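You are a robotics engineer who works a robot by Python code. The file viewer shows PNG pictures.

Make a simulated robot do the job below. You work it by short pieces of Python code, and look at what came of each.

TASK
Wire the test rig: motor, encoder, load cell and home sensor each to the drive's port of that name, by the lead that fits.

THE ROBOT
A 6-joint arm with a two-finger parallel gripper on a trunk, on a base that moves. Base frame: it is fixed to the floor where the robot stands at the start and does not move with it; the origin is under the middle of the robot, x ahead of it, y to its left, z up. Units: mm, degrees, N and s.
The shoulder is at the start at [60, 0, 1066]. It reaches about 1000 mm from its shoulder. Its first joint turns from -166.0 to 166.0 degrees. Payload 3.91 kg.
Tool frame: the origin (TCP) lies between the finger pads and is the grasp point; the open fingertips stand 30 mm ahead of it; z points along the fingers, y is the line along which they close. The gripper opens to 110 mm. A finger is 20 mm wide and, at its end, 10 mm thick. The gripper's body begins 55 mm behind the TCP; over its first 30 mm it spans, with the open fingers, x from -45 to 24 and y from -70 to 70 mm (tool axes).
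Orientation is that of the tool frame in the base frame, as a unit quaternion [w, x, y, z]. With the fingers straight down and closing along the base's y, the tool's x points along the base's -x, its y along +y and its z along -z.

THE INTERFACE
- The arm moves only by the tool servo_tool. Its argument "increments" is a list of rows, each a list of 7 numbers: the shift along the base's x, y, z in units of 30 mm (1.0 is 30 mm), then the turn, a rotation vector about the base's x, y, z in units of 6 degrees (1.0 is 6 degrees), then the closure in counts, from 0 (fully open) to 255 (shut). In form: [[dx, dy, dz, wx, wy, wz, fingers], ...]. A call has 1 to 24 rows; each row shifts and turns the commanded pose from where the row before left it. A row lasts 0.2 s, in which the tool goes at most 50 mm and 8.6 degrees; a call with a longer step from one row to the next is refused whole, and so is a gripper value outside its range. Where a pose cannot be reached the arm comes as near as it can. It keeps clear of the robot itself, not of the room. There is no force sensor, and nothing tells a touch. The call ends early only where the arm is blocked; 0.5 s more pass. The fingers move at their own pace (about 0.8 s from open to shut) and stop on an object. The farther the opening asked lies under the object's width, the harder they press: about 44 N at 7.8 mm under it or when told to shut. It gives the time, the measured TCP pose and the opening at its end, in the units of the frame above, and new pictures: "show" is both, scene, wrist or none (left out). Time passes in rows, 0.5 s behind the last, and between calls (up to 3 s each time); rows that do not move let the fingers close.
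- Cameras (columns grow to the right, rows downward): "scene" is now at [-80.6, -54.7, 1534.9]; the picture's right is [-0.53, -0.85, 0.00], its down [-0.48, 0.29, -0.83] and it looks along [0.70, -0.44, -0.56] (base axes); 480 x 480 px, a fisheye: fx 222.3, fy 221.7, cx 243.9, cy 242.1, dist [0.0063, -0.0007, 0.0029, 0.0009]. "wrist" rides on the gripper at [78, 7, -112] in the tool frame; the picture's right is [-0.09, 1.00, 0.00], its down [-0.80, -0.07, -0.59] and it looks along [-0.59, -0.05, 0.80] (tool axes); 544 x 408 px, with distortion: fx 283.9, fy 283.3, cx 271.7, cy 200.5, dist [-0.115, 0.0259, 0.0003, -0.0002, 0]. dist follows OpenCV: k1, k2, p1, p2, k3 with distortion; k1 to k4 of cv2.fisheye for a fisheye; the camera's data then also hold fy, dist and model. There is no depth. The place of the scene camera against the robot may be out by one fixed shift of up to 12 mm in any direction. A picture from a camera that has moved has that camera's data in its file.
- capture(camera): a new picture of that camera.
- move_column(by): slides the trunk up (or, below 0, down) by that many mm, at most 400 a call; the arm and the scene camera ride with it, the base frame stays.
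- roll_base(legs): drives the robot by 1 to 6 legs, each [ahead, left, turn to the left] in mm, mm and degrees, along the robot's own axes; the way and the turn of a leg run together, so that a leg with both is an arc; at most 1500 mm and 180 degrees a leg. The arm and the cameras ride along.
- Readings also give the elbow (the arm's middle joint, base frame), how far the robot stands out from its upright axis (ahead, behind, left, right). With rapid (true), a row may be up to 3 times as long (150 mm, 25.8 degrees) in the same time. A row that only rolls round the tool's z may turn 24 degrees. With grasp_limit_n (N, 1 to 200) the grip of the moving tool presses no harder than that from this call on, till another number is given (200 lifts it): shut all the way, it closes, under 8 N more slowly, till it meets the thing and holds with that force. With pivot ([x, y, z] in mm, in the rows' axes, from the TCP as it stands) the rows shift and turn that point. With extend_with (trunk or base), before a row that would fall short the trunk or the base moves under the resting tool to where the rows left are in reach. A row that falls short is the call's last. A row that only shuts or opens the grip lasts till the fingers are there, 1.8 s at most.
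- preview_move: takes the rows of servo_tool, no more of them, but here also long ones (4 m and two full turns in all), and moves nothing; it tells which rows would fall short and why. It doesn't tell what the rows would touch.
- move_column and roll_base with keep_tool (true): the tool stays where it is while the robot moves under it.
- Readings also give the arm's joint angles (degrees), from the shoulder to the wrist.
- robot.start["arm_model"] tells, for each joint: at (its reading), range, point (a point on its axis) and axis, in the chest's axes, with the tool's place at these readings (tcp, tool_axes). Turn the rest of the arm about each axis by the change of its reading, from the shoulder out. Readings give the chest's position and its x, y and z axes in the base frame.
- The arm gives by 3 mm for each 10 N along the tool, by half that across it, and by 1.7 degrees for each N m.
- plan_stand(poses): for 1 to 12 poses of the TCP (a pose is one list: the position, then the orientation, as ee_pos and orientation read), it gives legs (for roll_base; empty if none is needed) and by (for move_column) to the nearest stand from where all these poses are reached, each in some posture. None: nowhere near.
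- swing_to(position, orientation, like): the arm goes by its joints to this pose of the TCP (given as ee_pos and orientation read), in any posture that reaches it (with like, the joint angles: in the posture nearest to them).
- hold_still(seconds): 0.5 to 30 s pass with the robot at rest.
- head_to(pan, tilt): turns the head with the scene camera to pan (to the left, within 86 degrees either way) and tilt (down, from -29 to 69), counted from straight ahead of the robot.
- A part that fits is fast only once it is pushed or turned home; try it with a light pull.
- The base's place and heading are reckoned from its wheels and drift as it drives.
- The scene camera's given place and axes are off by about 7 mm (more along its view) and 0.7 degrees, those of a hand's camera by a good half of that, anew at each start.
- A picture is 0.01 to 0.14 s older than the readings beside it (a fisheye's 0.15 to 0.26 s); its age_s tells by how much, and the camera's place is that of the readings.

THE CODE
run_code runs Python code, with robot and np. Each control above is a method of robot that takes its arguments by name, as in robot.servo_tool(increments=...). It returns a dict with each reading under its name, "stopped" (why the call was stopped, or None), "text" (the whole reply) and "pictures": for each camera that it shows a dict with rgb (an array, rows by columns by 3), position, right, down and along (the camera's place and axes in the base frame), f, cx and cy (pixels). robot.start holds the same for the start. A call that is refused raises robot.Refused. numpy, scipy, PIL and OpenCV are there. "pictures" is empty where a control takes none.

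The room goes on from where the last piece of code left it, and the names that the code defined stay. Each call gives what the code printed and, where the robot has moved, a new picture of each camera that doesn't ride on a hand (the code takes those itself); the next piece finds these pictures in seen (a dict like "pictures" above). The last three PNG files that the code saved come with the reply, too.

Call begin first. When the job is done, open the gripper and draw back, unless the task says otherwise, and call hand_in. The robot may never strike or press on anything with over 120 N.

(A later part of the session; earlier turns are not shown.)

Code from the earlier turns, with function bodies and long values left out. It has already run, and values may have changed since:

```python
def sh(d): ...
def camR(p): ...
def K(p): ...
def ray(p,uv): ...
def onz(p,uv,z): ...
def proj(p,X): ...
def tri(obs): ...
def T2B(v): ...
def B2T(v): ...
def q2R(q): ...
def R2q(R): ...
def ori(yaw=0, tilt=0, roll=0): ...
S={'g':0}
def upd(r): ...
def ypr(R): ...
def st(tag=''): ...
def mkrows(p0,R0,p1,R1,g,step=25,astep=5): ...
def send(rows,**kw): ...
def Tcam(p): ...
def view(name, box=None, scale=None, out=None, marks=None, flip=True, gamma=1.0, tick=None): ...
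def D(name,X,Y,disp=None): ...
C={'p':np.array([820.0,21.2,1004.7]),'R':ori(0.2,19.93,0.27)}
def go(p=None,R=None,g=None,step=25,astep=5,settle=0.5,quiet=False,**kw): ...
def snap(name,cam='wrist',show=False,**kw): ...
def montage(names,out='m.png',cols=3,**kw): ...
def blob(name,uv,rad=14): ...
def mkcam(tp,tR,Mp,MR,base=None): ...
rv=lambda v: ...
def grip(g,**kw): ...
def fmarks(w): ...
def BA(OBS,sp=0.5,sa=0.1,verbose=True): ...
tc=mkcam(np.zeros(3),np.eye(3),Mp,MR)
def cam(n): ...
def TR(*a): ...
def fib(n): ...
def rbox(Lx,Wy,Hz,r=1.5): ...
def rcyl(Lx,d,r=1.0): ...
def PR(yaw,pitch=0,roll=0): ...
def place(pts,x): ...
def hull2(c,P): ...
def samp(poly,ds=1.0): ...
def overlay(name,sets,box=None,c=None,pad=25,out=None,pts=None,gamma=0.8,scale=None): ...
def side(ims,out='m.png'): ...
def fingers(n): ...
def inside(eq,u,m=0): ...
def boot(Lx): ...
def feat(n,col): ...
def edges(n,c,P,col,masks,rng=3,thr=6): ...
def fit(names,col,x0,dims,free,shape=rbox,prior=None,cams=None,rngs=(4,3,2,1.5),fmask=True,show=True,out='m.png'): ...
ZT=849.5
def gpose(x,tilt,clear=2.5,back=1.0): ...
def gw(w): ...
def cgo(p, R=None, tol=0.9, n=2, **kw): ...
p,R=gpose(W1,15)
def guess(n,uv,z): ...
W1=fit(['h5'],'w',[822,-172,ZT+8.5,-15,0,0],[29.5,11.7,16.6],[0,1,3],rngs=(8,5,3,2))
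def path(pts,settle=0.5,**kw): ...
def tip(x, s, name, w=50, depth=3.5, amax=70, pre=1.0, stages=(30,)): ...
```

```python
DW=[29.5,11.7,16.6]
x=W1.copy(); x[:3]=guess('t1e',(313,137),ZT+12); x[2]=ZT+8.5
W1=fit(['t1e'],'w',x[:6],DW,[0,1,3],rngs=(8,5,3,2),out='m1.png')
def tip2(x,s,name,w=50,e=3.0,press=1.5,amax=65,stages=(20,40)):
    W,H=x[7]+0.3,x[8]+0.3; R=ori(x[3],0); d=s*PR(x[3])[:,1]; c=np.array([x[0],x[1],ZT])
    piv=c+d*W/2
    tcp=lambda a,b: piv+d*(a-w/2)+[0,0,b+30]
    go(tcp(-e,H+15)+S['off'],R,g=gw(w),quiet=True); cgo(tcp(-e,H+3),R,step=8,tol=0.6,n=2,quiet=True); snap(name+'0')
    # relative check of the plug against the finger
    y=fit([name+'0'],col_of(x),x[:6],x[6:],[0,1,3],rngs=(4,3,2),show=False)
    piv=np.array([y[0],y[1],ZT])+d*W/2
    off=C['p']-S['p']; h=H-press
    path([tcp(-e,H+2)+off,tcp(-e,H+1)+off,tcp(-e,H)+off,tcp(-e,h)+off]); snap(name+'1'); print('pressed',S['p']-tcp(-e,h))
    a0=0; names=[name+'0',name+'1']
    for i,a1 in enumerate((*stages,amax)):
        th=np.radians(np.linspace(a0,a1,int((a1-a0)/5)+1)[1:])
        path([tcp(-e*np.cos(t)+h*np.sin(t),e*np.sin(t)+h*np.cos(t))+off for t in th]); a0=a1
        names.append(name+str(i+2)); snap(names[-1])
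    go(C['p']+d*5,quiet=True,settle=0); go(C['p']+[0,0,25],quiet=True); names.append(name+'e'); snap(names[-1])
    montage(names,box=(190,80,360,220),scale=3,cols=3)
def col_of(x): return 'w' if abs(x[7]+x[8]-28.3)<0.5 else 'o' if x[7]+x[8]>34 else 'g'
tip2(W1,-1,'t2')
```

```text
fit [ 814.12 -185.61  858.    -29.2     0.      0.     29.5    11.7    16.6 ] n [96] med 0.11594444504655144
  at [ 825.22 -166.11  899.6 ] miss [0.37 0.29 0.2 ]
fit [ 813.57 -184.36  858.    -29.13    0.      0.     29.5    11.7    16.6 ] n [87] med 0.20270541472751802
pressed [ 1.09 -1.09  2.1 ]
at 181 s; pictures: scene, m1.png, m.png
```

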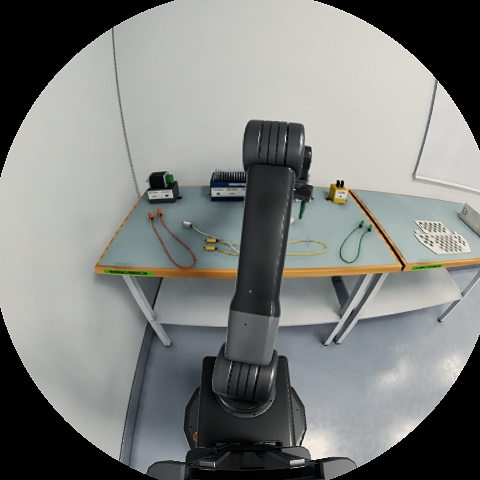

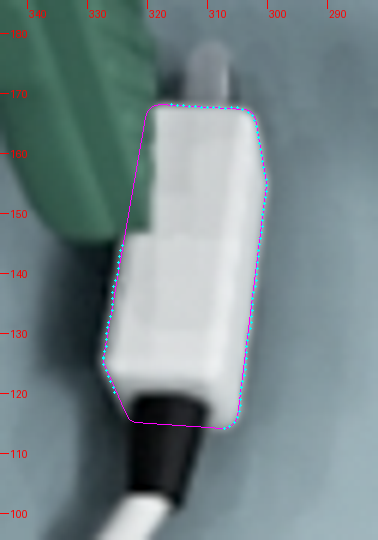

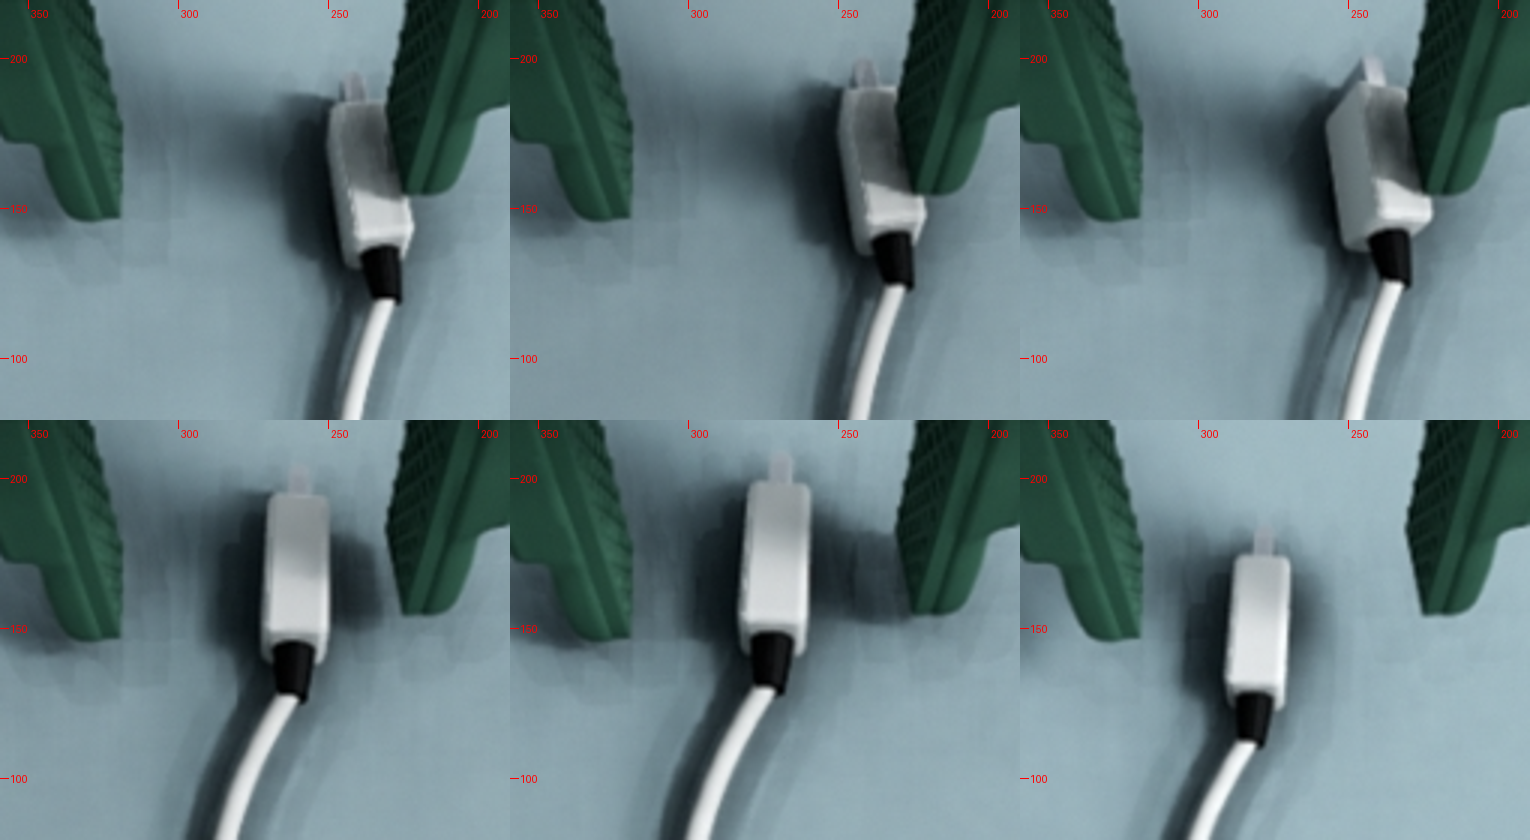

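```python
def ontool(uv,ax,val):
    d=ray(tc,uv); return tc['position']+d*(val-tc['position'][ax])/d[ax]
for q in [(160,349),(915,303),(78,240),(987,193),(92,217),(968,178),(45,170),(1015,135),(5,95),(1070,35)]:
    uv=D('h5',*q); print(q,ontool(uv,0,24),ontool(uv,0,17))
x=W1.copy(); x[:3]=guess('t2e',(281,148),ZT+12); x[2]=ZT+8.5
W1=fit(['t2e'],'w',x[:6],DW,[0,1,3],rngs=(8,5,3,2),out='m1.png')
go(C['p']+[0,0,100],ori(W1[3],0,50))
r=robot.head_to(pan=-15,tilt=35); p=snap('s1','scene'); view('s1',(170,130,350,280),flip=False)
```

```text
(160, 349) [ 24.    54.33 -55.81] [ 17.    60.38 -49.  ]
(915, 303) [ 24.  -54.2 -55.7] [ 17.   -61.76 -48.89]
(78, 240) [ 24.    54.57 -74.16] [ 17.    60.65 -69.66]
(987, 193) [ 24.   -54.32 -74.31] [ 17.   -61.89 -69.83]
(92, 217) [ 24.    51.16 -76.86] [ 17.    56.81 -72.7 ]
(968, 178) [ 24.   -50.25 -76.37] [ 17.   -57.32 -72.15]
(45, 170) [ 24.    52.72 -82.76] [ 17.    58.57 -79.34]
(1015, 135) [ 24.   -53.07 -81.92] [ 17.   -60.5  -78.39]
(5, 95) [ 24.    51.48 -90.26] [ 17.    57.17 -87.78]
(1070, 35) [ 24.   -51.99 -92.4 ] [ 17.   -59.28 -90.19]
fit [ 817.19 -182.39  858.    -37.2     0.      0.     29.5    11.7    16.6 ] n [114] med 0.19267186609368991
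cmd [ 812.21 -186.99 1014.67] [-37.2  -0.   50. ] err [ 3.25  2.76 -1.77] [0.04 0.28 0.02] w 50.2 j [29.4 33.9 57.4 49.8 83.4  4.3]
at 185 s; pictures: scene, m1.png, s1.png
```

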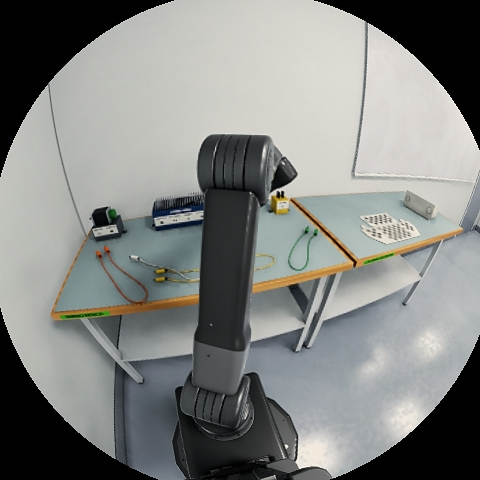

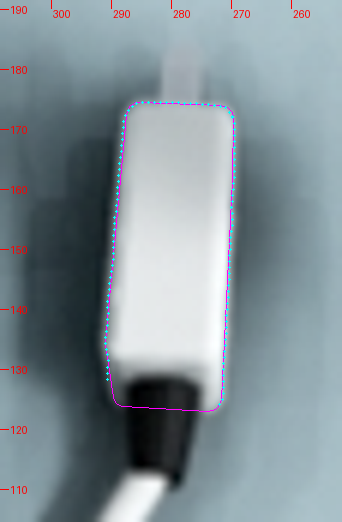

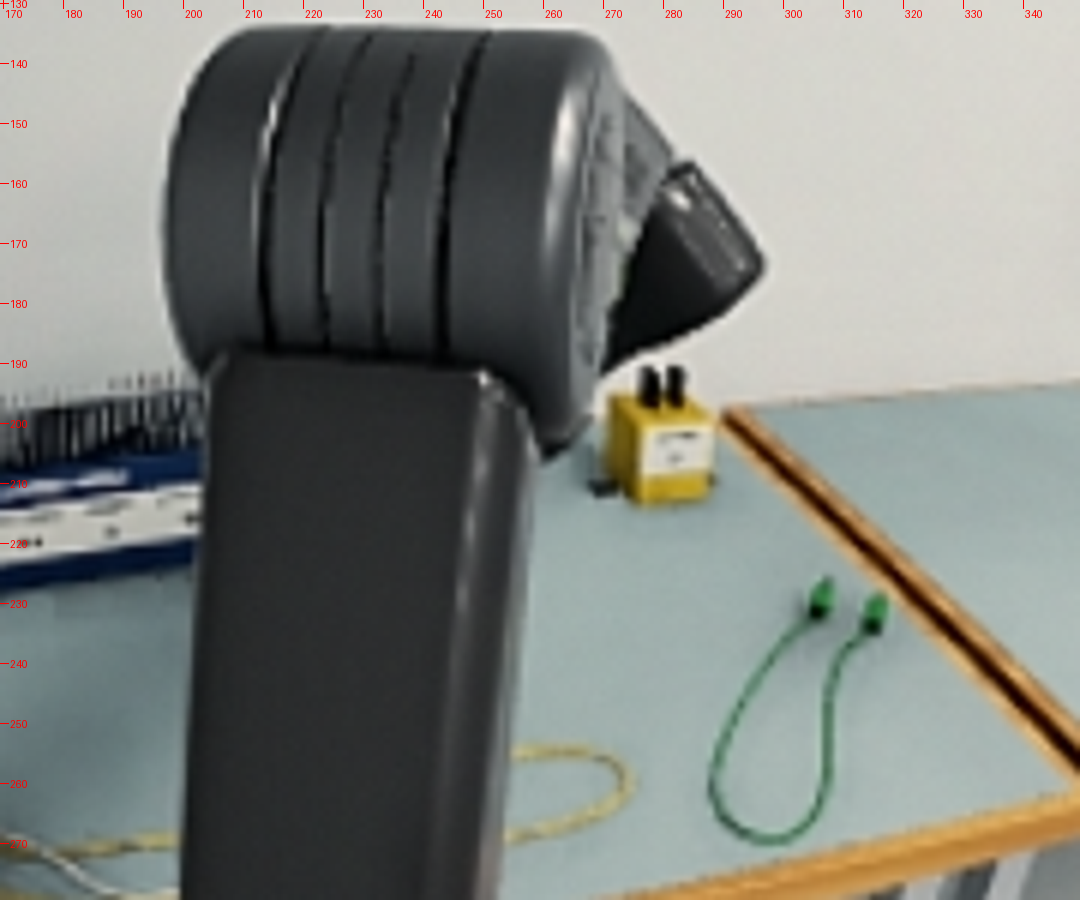

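```python
def bootpose(x,roll,h=None,over=2.0,back=27.0):
    R=ori(x[3],0,roll); a=np.array(x[:3])-PR(x[3])[:,0]*back
    if h is not None: a[2]=ZT+h
    return a-R[:,2]*(30-over),R
p,R=bootpose(W1,-15)
go(p+[0,0,60]+S['off'],R,g=gw(18))
cgo(p+[0,0,12],R,step=10,tol=0.7); snap('k0')
W1=fit(['k0'],'w',W1[:6],DW,[0,1,3],rngs=(4,3,2),show=False)
p,R=bootpose(W1,-15)
go(C['p']+(p-S['p']),step=4); snap('k1')
grip(255,grasp_limit_n=20); snap('k2')
montage(['k0','k1','k2'],box=(210,90,330,240),scale=4)
```

```text
cmd [ 798.43 -163.3   946.19] [-37.2  -0.  -15. ] err [ 1.6   2.21 -1.79] [ 0.19  0.02 -0.26] w 18.3 j [  5.6  39.3  59.3 -12.5  89.4  32.9]
cmd [ 798.43 -163.3   898.19] [-37.2  -0.  -15. ] err [ 0.29  3.14 -3.39] [ 0.3   0.01 -0.27] w 18.3 j [  5.5  41.2  64.3 -12.6  82.8  34.4]
  at [ 800.86 -160.26  896.3 ] miss [ 0.8   0.04 -0.75]
fit [ 817.02 -183.07  858.    -36.35    0.      0.     29.5    11.7    16.6 ] n [80] med 0.10721082459656373
cmd [ 798.25 -164.37  887.65] [-37.2  -0.  -15. ] err [ 3.11  3.03 -1.55] [ 0.3   0.01 -0.27] w 18.3 j [  5.6  41.9  64.6 -12.6  81.7  34.6]
grip 255 w 6.1
at 196 s; pictures: scene, m.png
```

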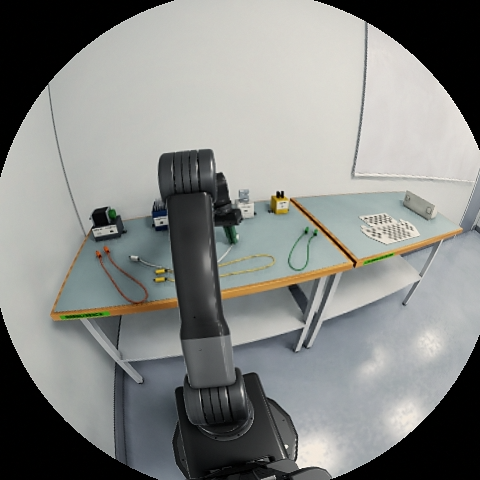

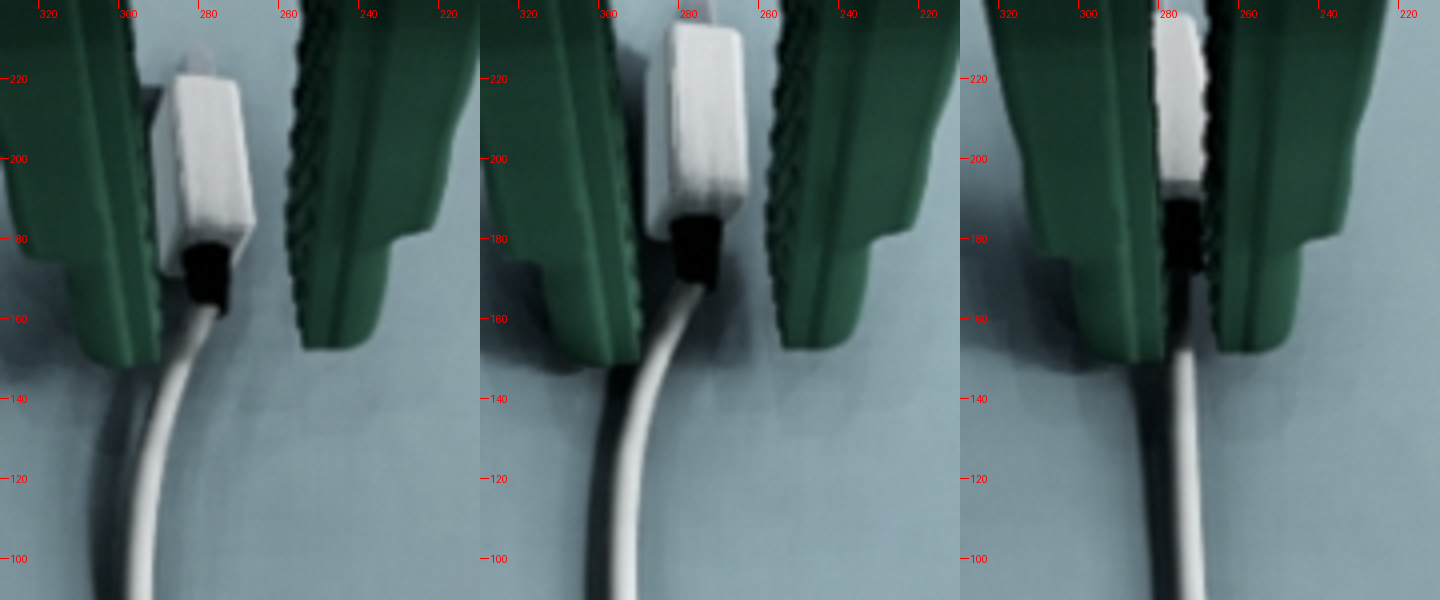

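```python
def sync():
    C['p']=C['p']+S['off']*0
S['off']=C['p']-S['p']
go(C['p']+[0,0,14],step=7)
for ro in (10,35,60):
    p,R=bootpose(W1,ro,h=24); go(p+S['off'],R,quiet=True,settle=0)
p,R=bootpose(W1,60,h=22); cgo(p,R); snap('k3')
p,R=bootpose(W1,60,h=15.5); cgo(p,R,step=3,tol=0.7); snap('k4')
montage(['k3','k4'],box=(150,40,400,260),scale=3)
```

```text
cmd [ 798.25 -164.37  901.65] [-37.2  -0.  -15. ] err [ 1.37  3.21 -2.45] [ 0.2   0.13 -0.27] w 6.1 j [  5.6  41.1  63.7 -12.5  83.5  34.3]
cmd [ 778.15 -189.46  887.15] [-36.35  -0.    60.  ] err [ 0.33  2.43 -1.65] [ 0.4  -0.02 -0.02] w 6.1 j [ 35.1  40.6  72.4  62.6  77.9 -19.5]
  at [ 779.63 -185.94  885.8 ] miss [-1.27  0.66  0.3 ]
cmd [ 779.08 -188.92  880.17] [-36.35  -0.    60.  ] err [ 1.01  2.21 -1.97] [ 0.4  -0.02 -0.02] w 6.1 j [ 34.9  41.3  72.5  62.9  77.4 -20.2]
  at [ 780.71 -187.31  878.5 ] miss [-0.19 -0.71 -0.5 ]
at 209 s; pictures: scene, m.png
```

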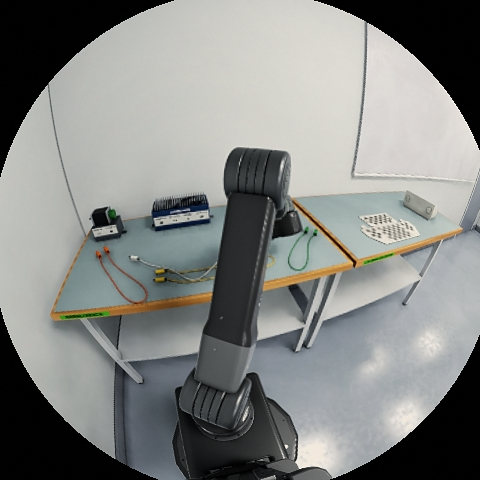

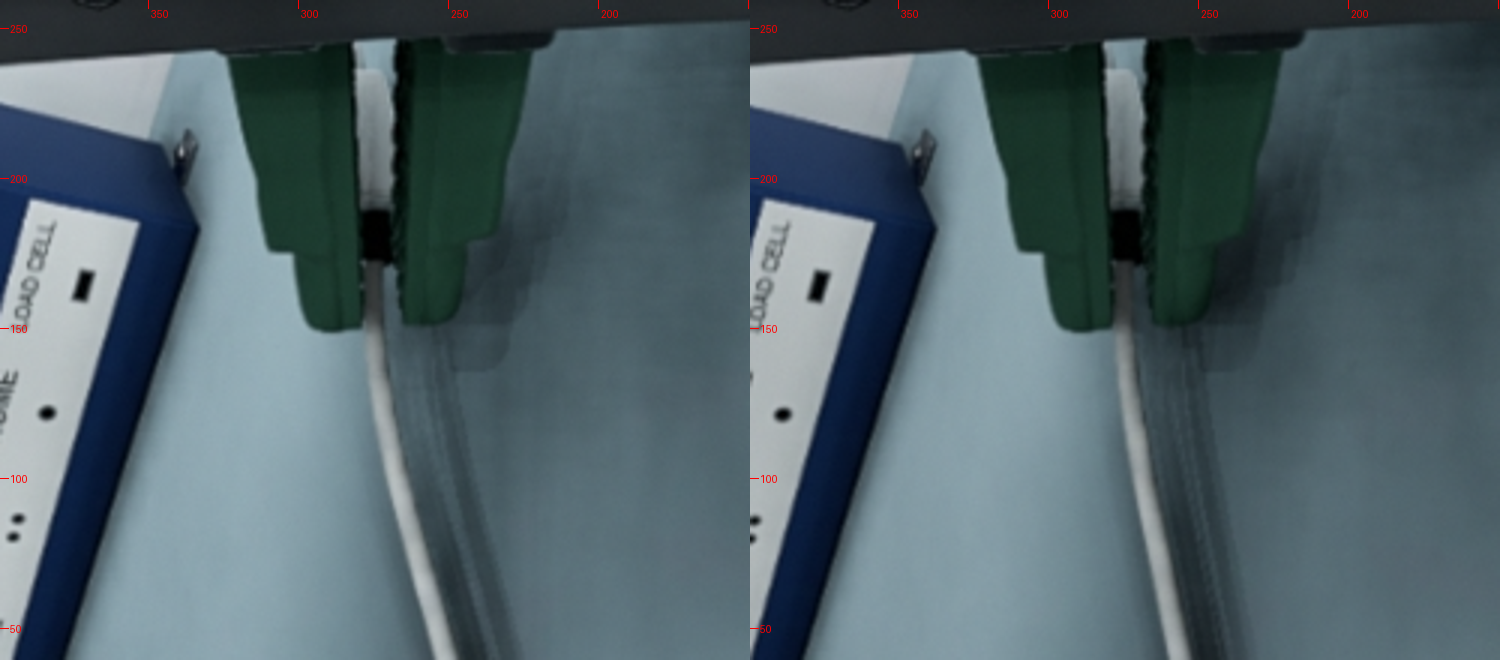

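```python
grip(gw(11)); snap('k5')
ax=PR(W1[3])[:,0]
go(C['p']-C['R'][:,2]*8-ax*3,step=3); snap('k6')
go(C['p']-C['R'][:,2]*15+[0,0,15],step=8); 
x=W1.copy(); go(np.array([x[0],x[1],ZT+65]),ori(x[3],10),g=gw(50)); snap('k7')
montage(['k5','k6','k7'],box=(190,60,360,260),scale=3)
```

```text
grip 230 w 10.9
cmd [ 772.76 -193.05  885.53] [-36.35  -0.    60.  ] err [ 2.09  1.02 -2.43] [ 0.4  -0.02 -0.02] w 10.9 j [ 35.8  40.8  72.6  62.5  78.3 -20.1]
cmd [ 765.06 -203.51  908.03] [-36.35  -0.    60.  ] err [ 0.98  1.75 -1.43] [ 0.4  -0.02 -0.02] w 10.9 j [ 37.1  38.8  71.6  61.7  80.7 -17.9]
cmd [ 817.02 -183.07  914.5 ] [-36.35  10.     0.  ] err [ 1.46  2.78 -1.8 ] [ 0.15 -0.26 -0.1 ] w 49.9 j [10.  36.2 67.7 -4.5 67.  27.8]
at 217 s; pictures: scene, m.png
```

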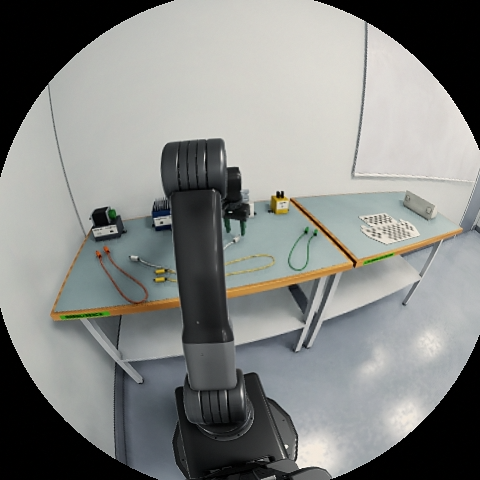

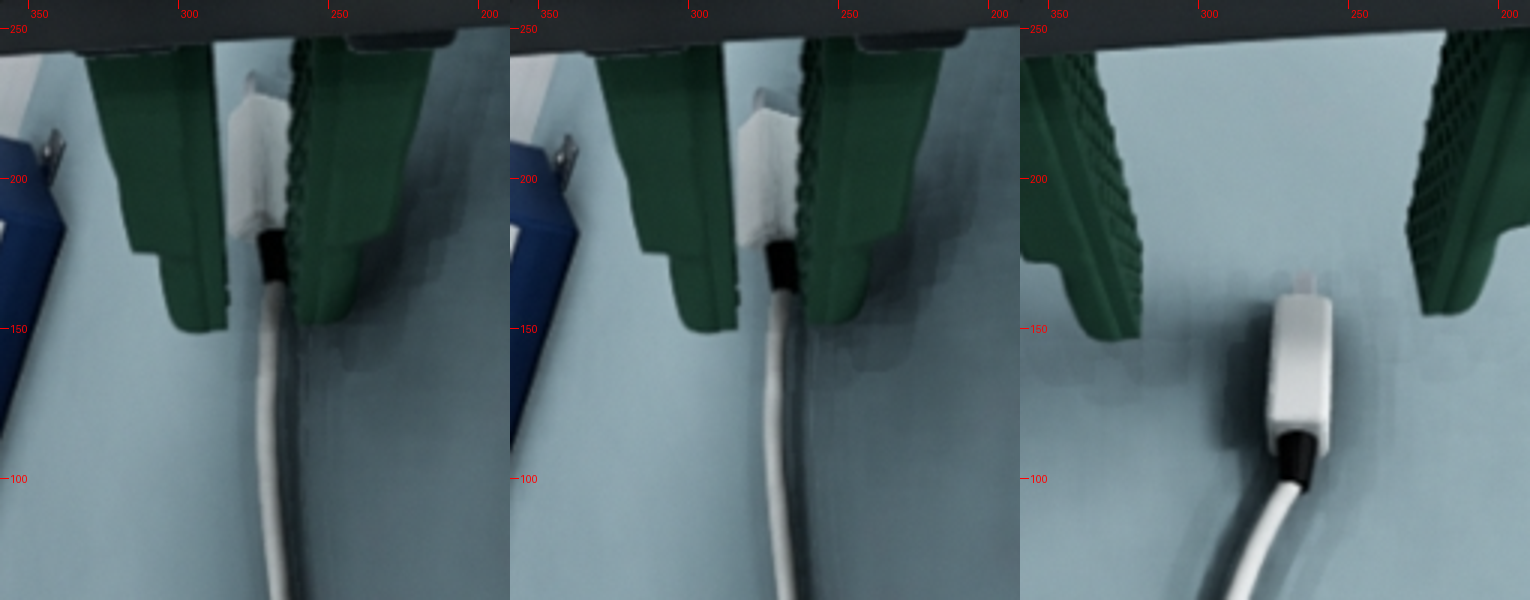

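```python
x=W1.copy(); x[:3]=guess('k7',(266,140),ZT+12); x[2]=ZT+8.5
W1=fit(['k7'],'w',x[:6],DW,[0,1,3],rngs=(8,5,3,2),show=False)
def bootpose(x,roll,h=None,over=2.0,back=26.5,pitch=0):
    R=PR(x[3],pitch)@ori(0,0,roll); a=np.array(x[:3])-PR(x[3])[:,0]*back
    if h is not None: a[2]=ZT+h
    return a-R[:,2]*(30-over),R
p,R=bootpose(W1,-22,over=1.5)
go(p+[0,0,30]+S['off'],R,g=gw(15),quiet=True)
cgo(p+[0,0,12],R,step=10,tol=0.7,quiet=True); snap('k0')
W1=fit(['k0'],'w',W1[:6],DW,[0,1,3],rngs=(4,3,2),show=False)
p,R=bootpose(W1,-22,over=1.5)
go(C['p']+(p-S['p']),step=4); snap('k1')
grip(255,grasp_limit_n=20); snap('k2')
go(C['p']+[0,0,14],step=7,quiet=True)
for ro in (10,35,57):
    p,R=bootpose(W1,ro,h=26,over=1.5); go(p+S['off'],R,quiet=True,settle=0)
p,R=bootpose(W1,57,h=22,over=1.5,pitch=-12); cgo(p,R,quiet=True); snap('k3')
p,R=bootpose(W1,57,h=15.5,over=1.5,pitch=-12); go(C['p']+p-S['p'],R,step=3); snap('k4')
grip(gw(10.5)); snap('k5')
montage(['k1','k2','k3','k4','k5'],box=(225,120,325,260),scale=4,cols=5)
```

```text
fit [ 816.5  -183.37  858.    -44.59    0.      0.     29.5    11.7    16.6 ] n [122] med 0.344157147584383
  at [ 805.02 -157.1   897.1 ] miss [-0.11  0.06  0.68]
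fit [ 816.01 -183.46  858.    -44.31    0.      0.     29.5    11.7    16.6 ] n [60] med 0.10016923581397918
cmd [ 803.   -160.01  886.28] [-44.59  -0.   -22.  ] err [ 1.18  3.29 -0.88] [-0.02  0.2  -0.27] w 15.0 j [  3.8  45.5  60.6 -16.5  89.   43.6]
grip 255 w 6.1
  at [ 781.96 -183.85  886.  ] miss [-0.7   0.45 -0.68]
cmd [ 781.75 -187.4   883.4 ] [-62.06 -21.32  55.12] err [ 2.12  1.35 -3.6 ] [ 0.29 -0.28 -0.05] w 6.1 j [34.1 40.6 72.3 61.  75.9 -4.3]
grip 231 w 10.1
at 234 s; pictures: scene, m.png
```

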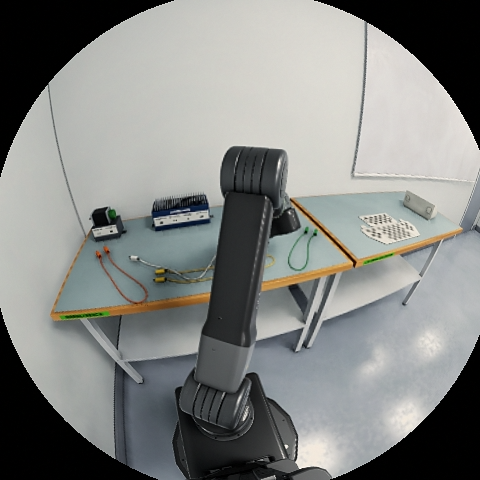

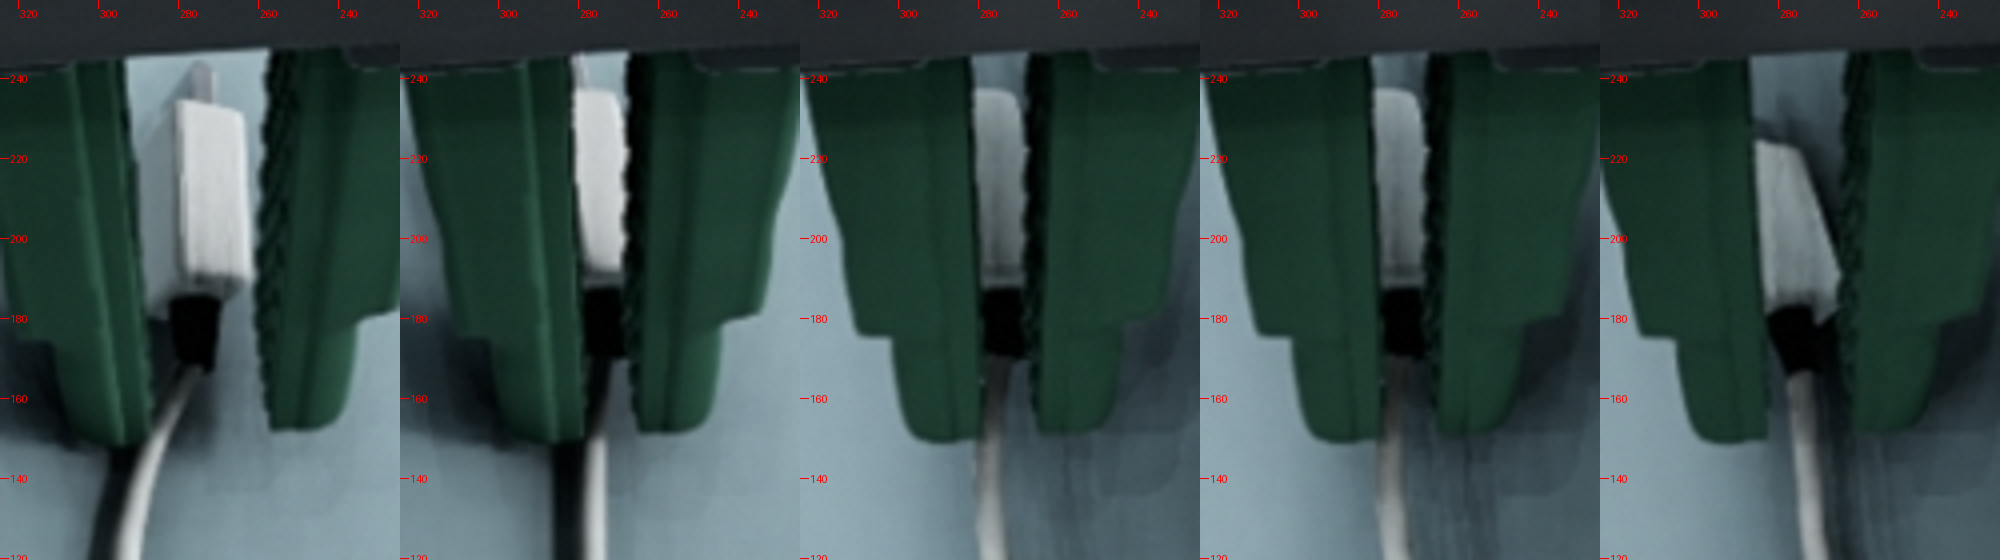

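```python
S['off']=C['p']-S['p']
p,R=bootpose(W1,40,h=15,over=-1,pitch=-6); go(p+S['off'],R,quiet=True); snap('k6')
p,R=bootpose(W1,15,h=14,over=-3,pitch=0); go(p+S['off'],R,quiet=True); snap('k7')
grip(gw(40)); x=W1.copy(); go(np.array([x[0],x[1],ZT+65]),ori(x[3],10),g=gw(50)); snap('k8')
montage(['k6','k7','k8'],box=(200,80,350,260),scale=4)
```

```text
grip 163 w 40.0
cmd [ 816.01 -183.46  914.5 ] [-44.31  10.     0.  ] err [ 1.95  2.38 -2.3 ] [ 0.19 -0.08 -0.32] w 50.0 j [ 9.6 36.3 67.7 -6.  67.7 36.8]
at 241 s; pictures: scene, m.png
```

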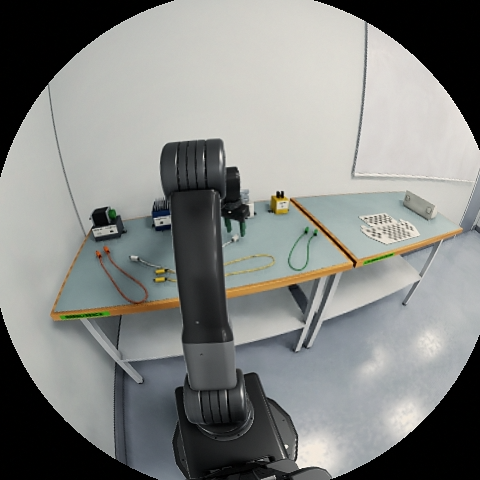

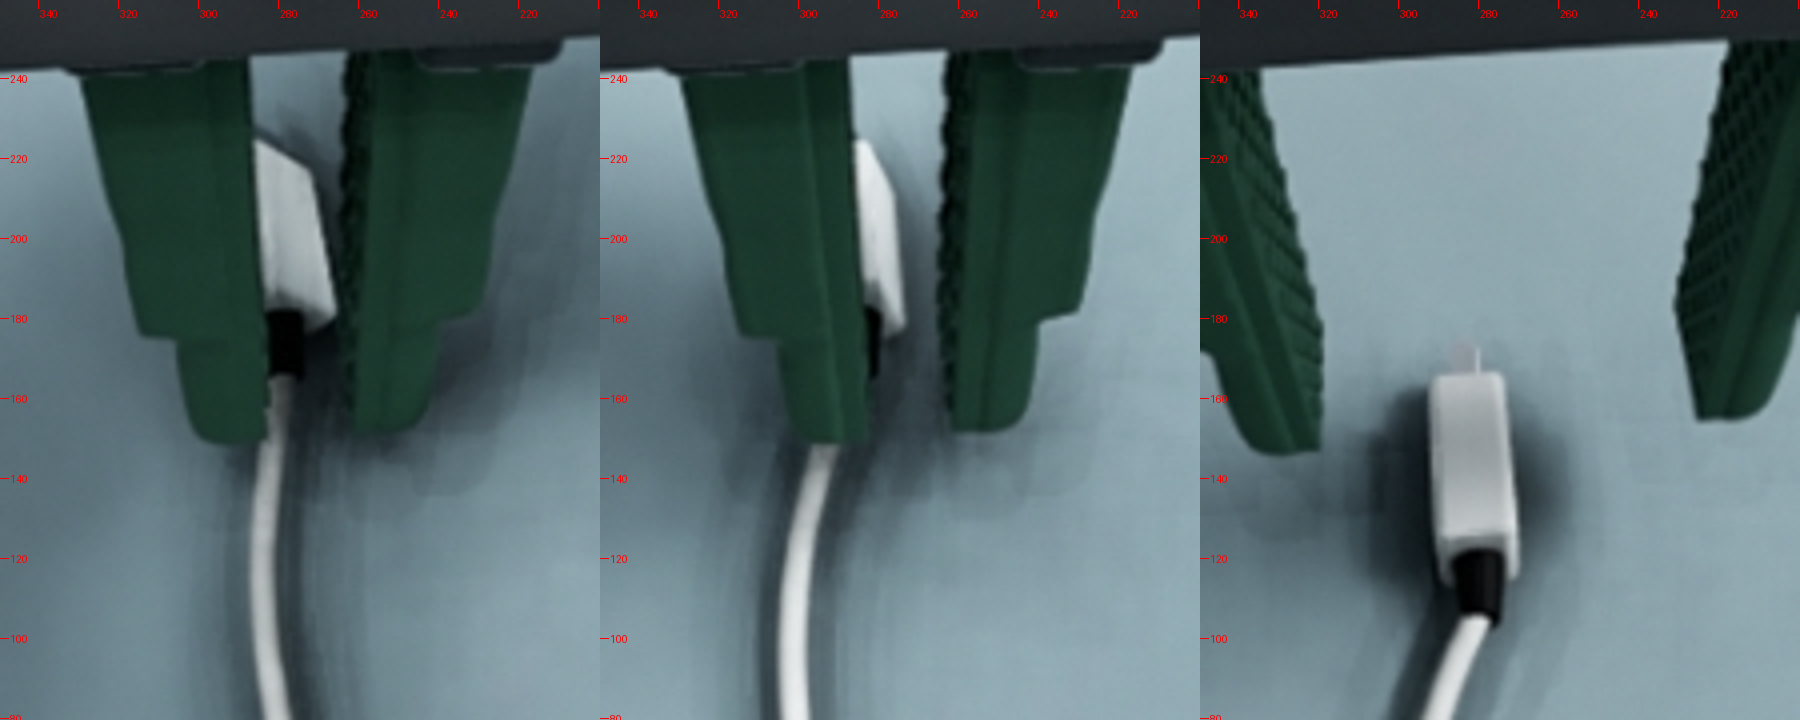

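```python
x=W1.copy(); x[:3]=guess('k8',(282,143),ZT+12); x[2]=ZT+8.5
W1=fit(['k8'],'w',x[:6],DW,[0,1,3],rngs=(8,5,3,2),show=False)
def bframe(x,tilt=15,clear=1.3,gap=1.5):
    # anchor = point on the plug axis under the finger; returns anchor and its place in the tool frame
    t=np.radians(tilt); ax=PR(x[3])[:,0]; R=ori(x[3],tilt)
    tipc=np.array(x[:3])-ax*(15+gap+10*np.cos(t)); tipc[2]=ZT+clear+10*np.sin(t)
    tcp=tipc-R[:,2]*30; a=np.array(x[:3])-ax*22
    return tcp,R,a,R.T@(a-tcp)
def rolled(a,at,yaw,roll,tilt=15,pitch=0):
    R=PR(yaw,pitch)@ori(0,tilt,roll); return a-R@at,R
p,R,a,at=bframe(W1)
go(p+[0,0,30]+S['off'],R,g=gw(20),quiet=True)
cgo(p+[0,0,15],R,step=10,tol=0.7,quiet=True); snap('k0')
W1=fit(['k0'],'w',W1[:6],DW,[0,1,3],rngs=(4,3,2),show=False)
p,R,a,at=bframe(W1); print(at)
go(C['p']+(p-S['p']),R,step=4); snap('k1')
grip(255,grasp_limit_n=20); snap('k2')
go(C['p']+[0,0,18],step=7,quiet=True)
a[2]=ZT+28
for ro in (30,62):
    p,R=rolled(a,at,W1[3],ro); go(p+S['off'],R,quiet=True,settle=0)
a[2]=ZT+20.5; p,R=rolled(a,at,W1[3],62); cgo(p,R,step=4,quiet=True); snap('k3')
grip(gw(13)); snap('k4')
montage(['k1','k2','k3','k4'],box=(225,120,325,260),scale=4,cols=5)
```

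```text
fit [ 825.26 -180.37  858.    -45.13    0.      0.     29.5    11.7    16.6 ] n [120] med 0.3235621239363127
  at [ 800.43 -154.83  897.5 ] miss [-0.9   1.49  0.13]
fit [ 823.65 -178.59  858.    -44.62    0.      0.     29.5    11.7    16.6 ] n [104] med 0.2284295285912208
[-5.21 -0.   26.62]
cmd [ 799.08 -158.56  884.33] [-44.62  15.     0.  ] err [ 2.27  2.94 -1.13] [ 0.09  0.1  -0.17] w 19.4 j [  6.2  33.9  78.4 -11.   56.4  43.7]
grip 255 w 5.4
  at [ 783.38 -169.62  881.3 ] miss [-1.01  0.46 -0.14]
grip 225 w 13.5
at 259 s; pictures: scene, m.png
```

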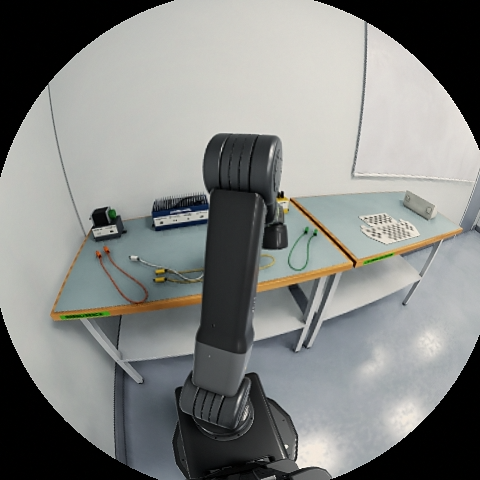

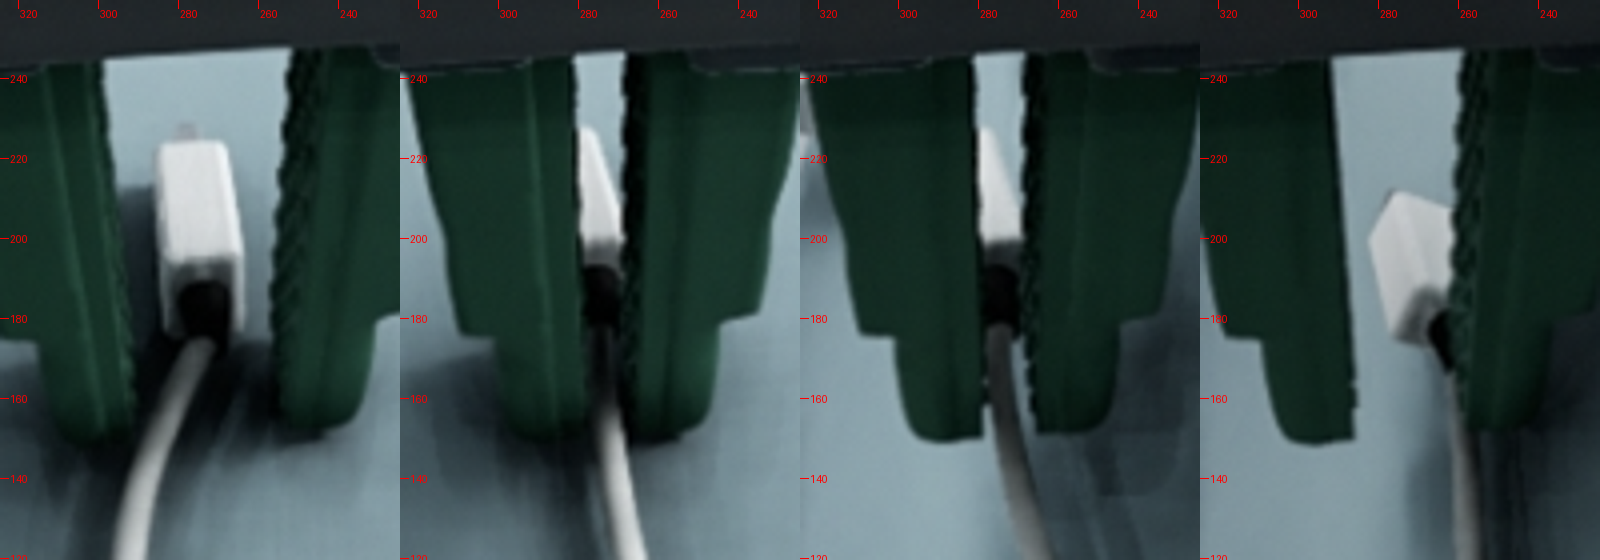

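```python
for r0 in (0,25):
    x=np.r_[W1[:3],W1[3],0,r0]; x[:3]=guess('k4',(270,193),ZT+10)
    y=fit(['k4'],'w',x,DW,[0,1,3,4,5],rngs=(6,4,3,2),prior=[5,5,5,10,10,30,1,1,1],out='m%d.png'%r0)
view('k4',(200,60,350,260),gamma=0.6)
```

```text
fit [ 846.08 -176.09  859.5   -50.05  -10.39  -11.69   29.5    11.7    16.6 ] n [27] med 0.20790988407265587
fit [ 839.39 -175.7   859.5   -45.26  -18.22  -14.04   29.5    11.7    16.6 ] n [15] med 0.14456211647160444
at 259 s; pictures: m0.png, m25.png, k4.png
```

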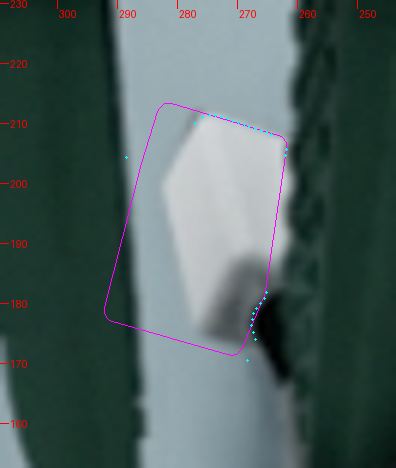

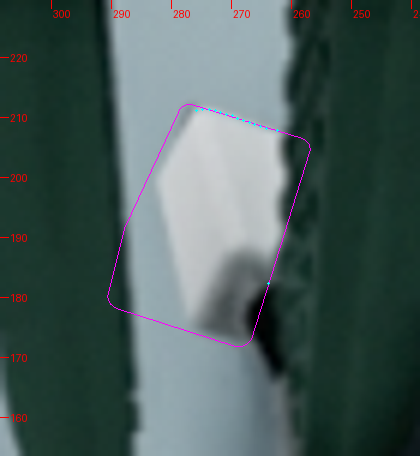

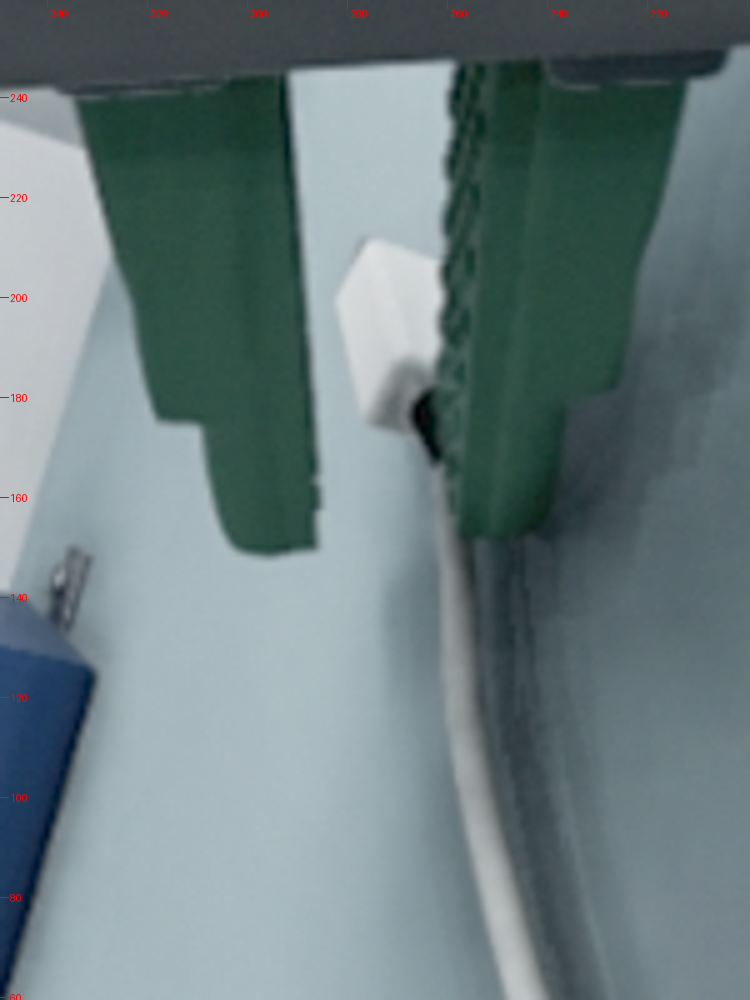

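```python
for ro,h in ((40,19),(15,18)):
    a[2]=ZT+h; p,R=rolled(a,at,W1[3],ro); go(p+S['off'],R,quiet=True)
grip(gw(40)); go(C['p']+[0,0,40],quiet=True)
go([800,-165,915],ori(-45,10),g=gw(70)); snap('k8')
go([800,-165,915],ori(20,10)); snap('k9')
go([760,-20,1080],ori(0,10),g=0); snap('k10')
view('k8');view('k9');view('k10')
```

```text
grip 163 w 39.3
cmd [ 800. -165.  915.] [-45.  10.   0.] err [ 1.35  2.99 -2.6 ] [-0.03 -0.19 -0.12] w 69.7 j [ 7.8 33.8 71.9 -6.6 66.1 39.6]
cmd [ 800. -165.  915.] [20. 10.  0.] err [ 3.19  3.07 -1.9 ] [0.05 0.41 0.07] w 69.7 j [ 11.8  34.3  68.9   5.6  68.8 -33.5]
cmd [ 760.  -20. 1080.] [-0. 10.  0.] err [ 4.13  5.25 -2.4 ] [ 0.35 -0.04 -0.03] w 109.4 j [-5.9 20.3 63.3 -0.7 86.3  6. ]
at 274 s; pictures: scene, k8.png, k9.png, k10.png
```

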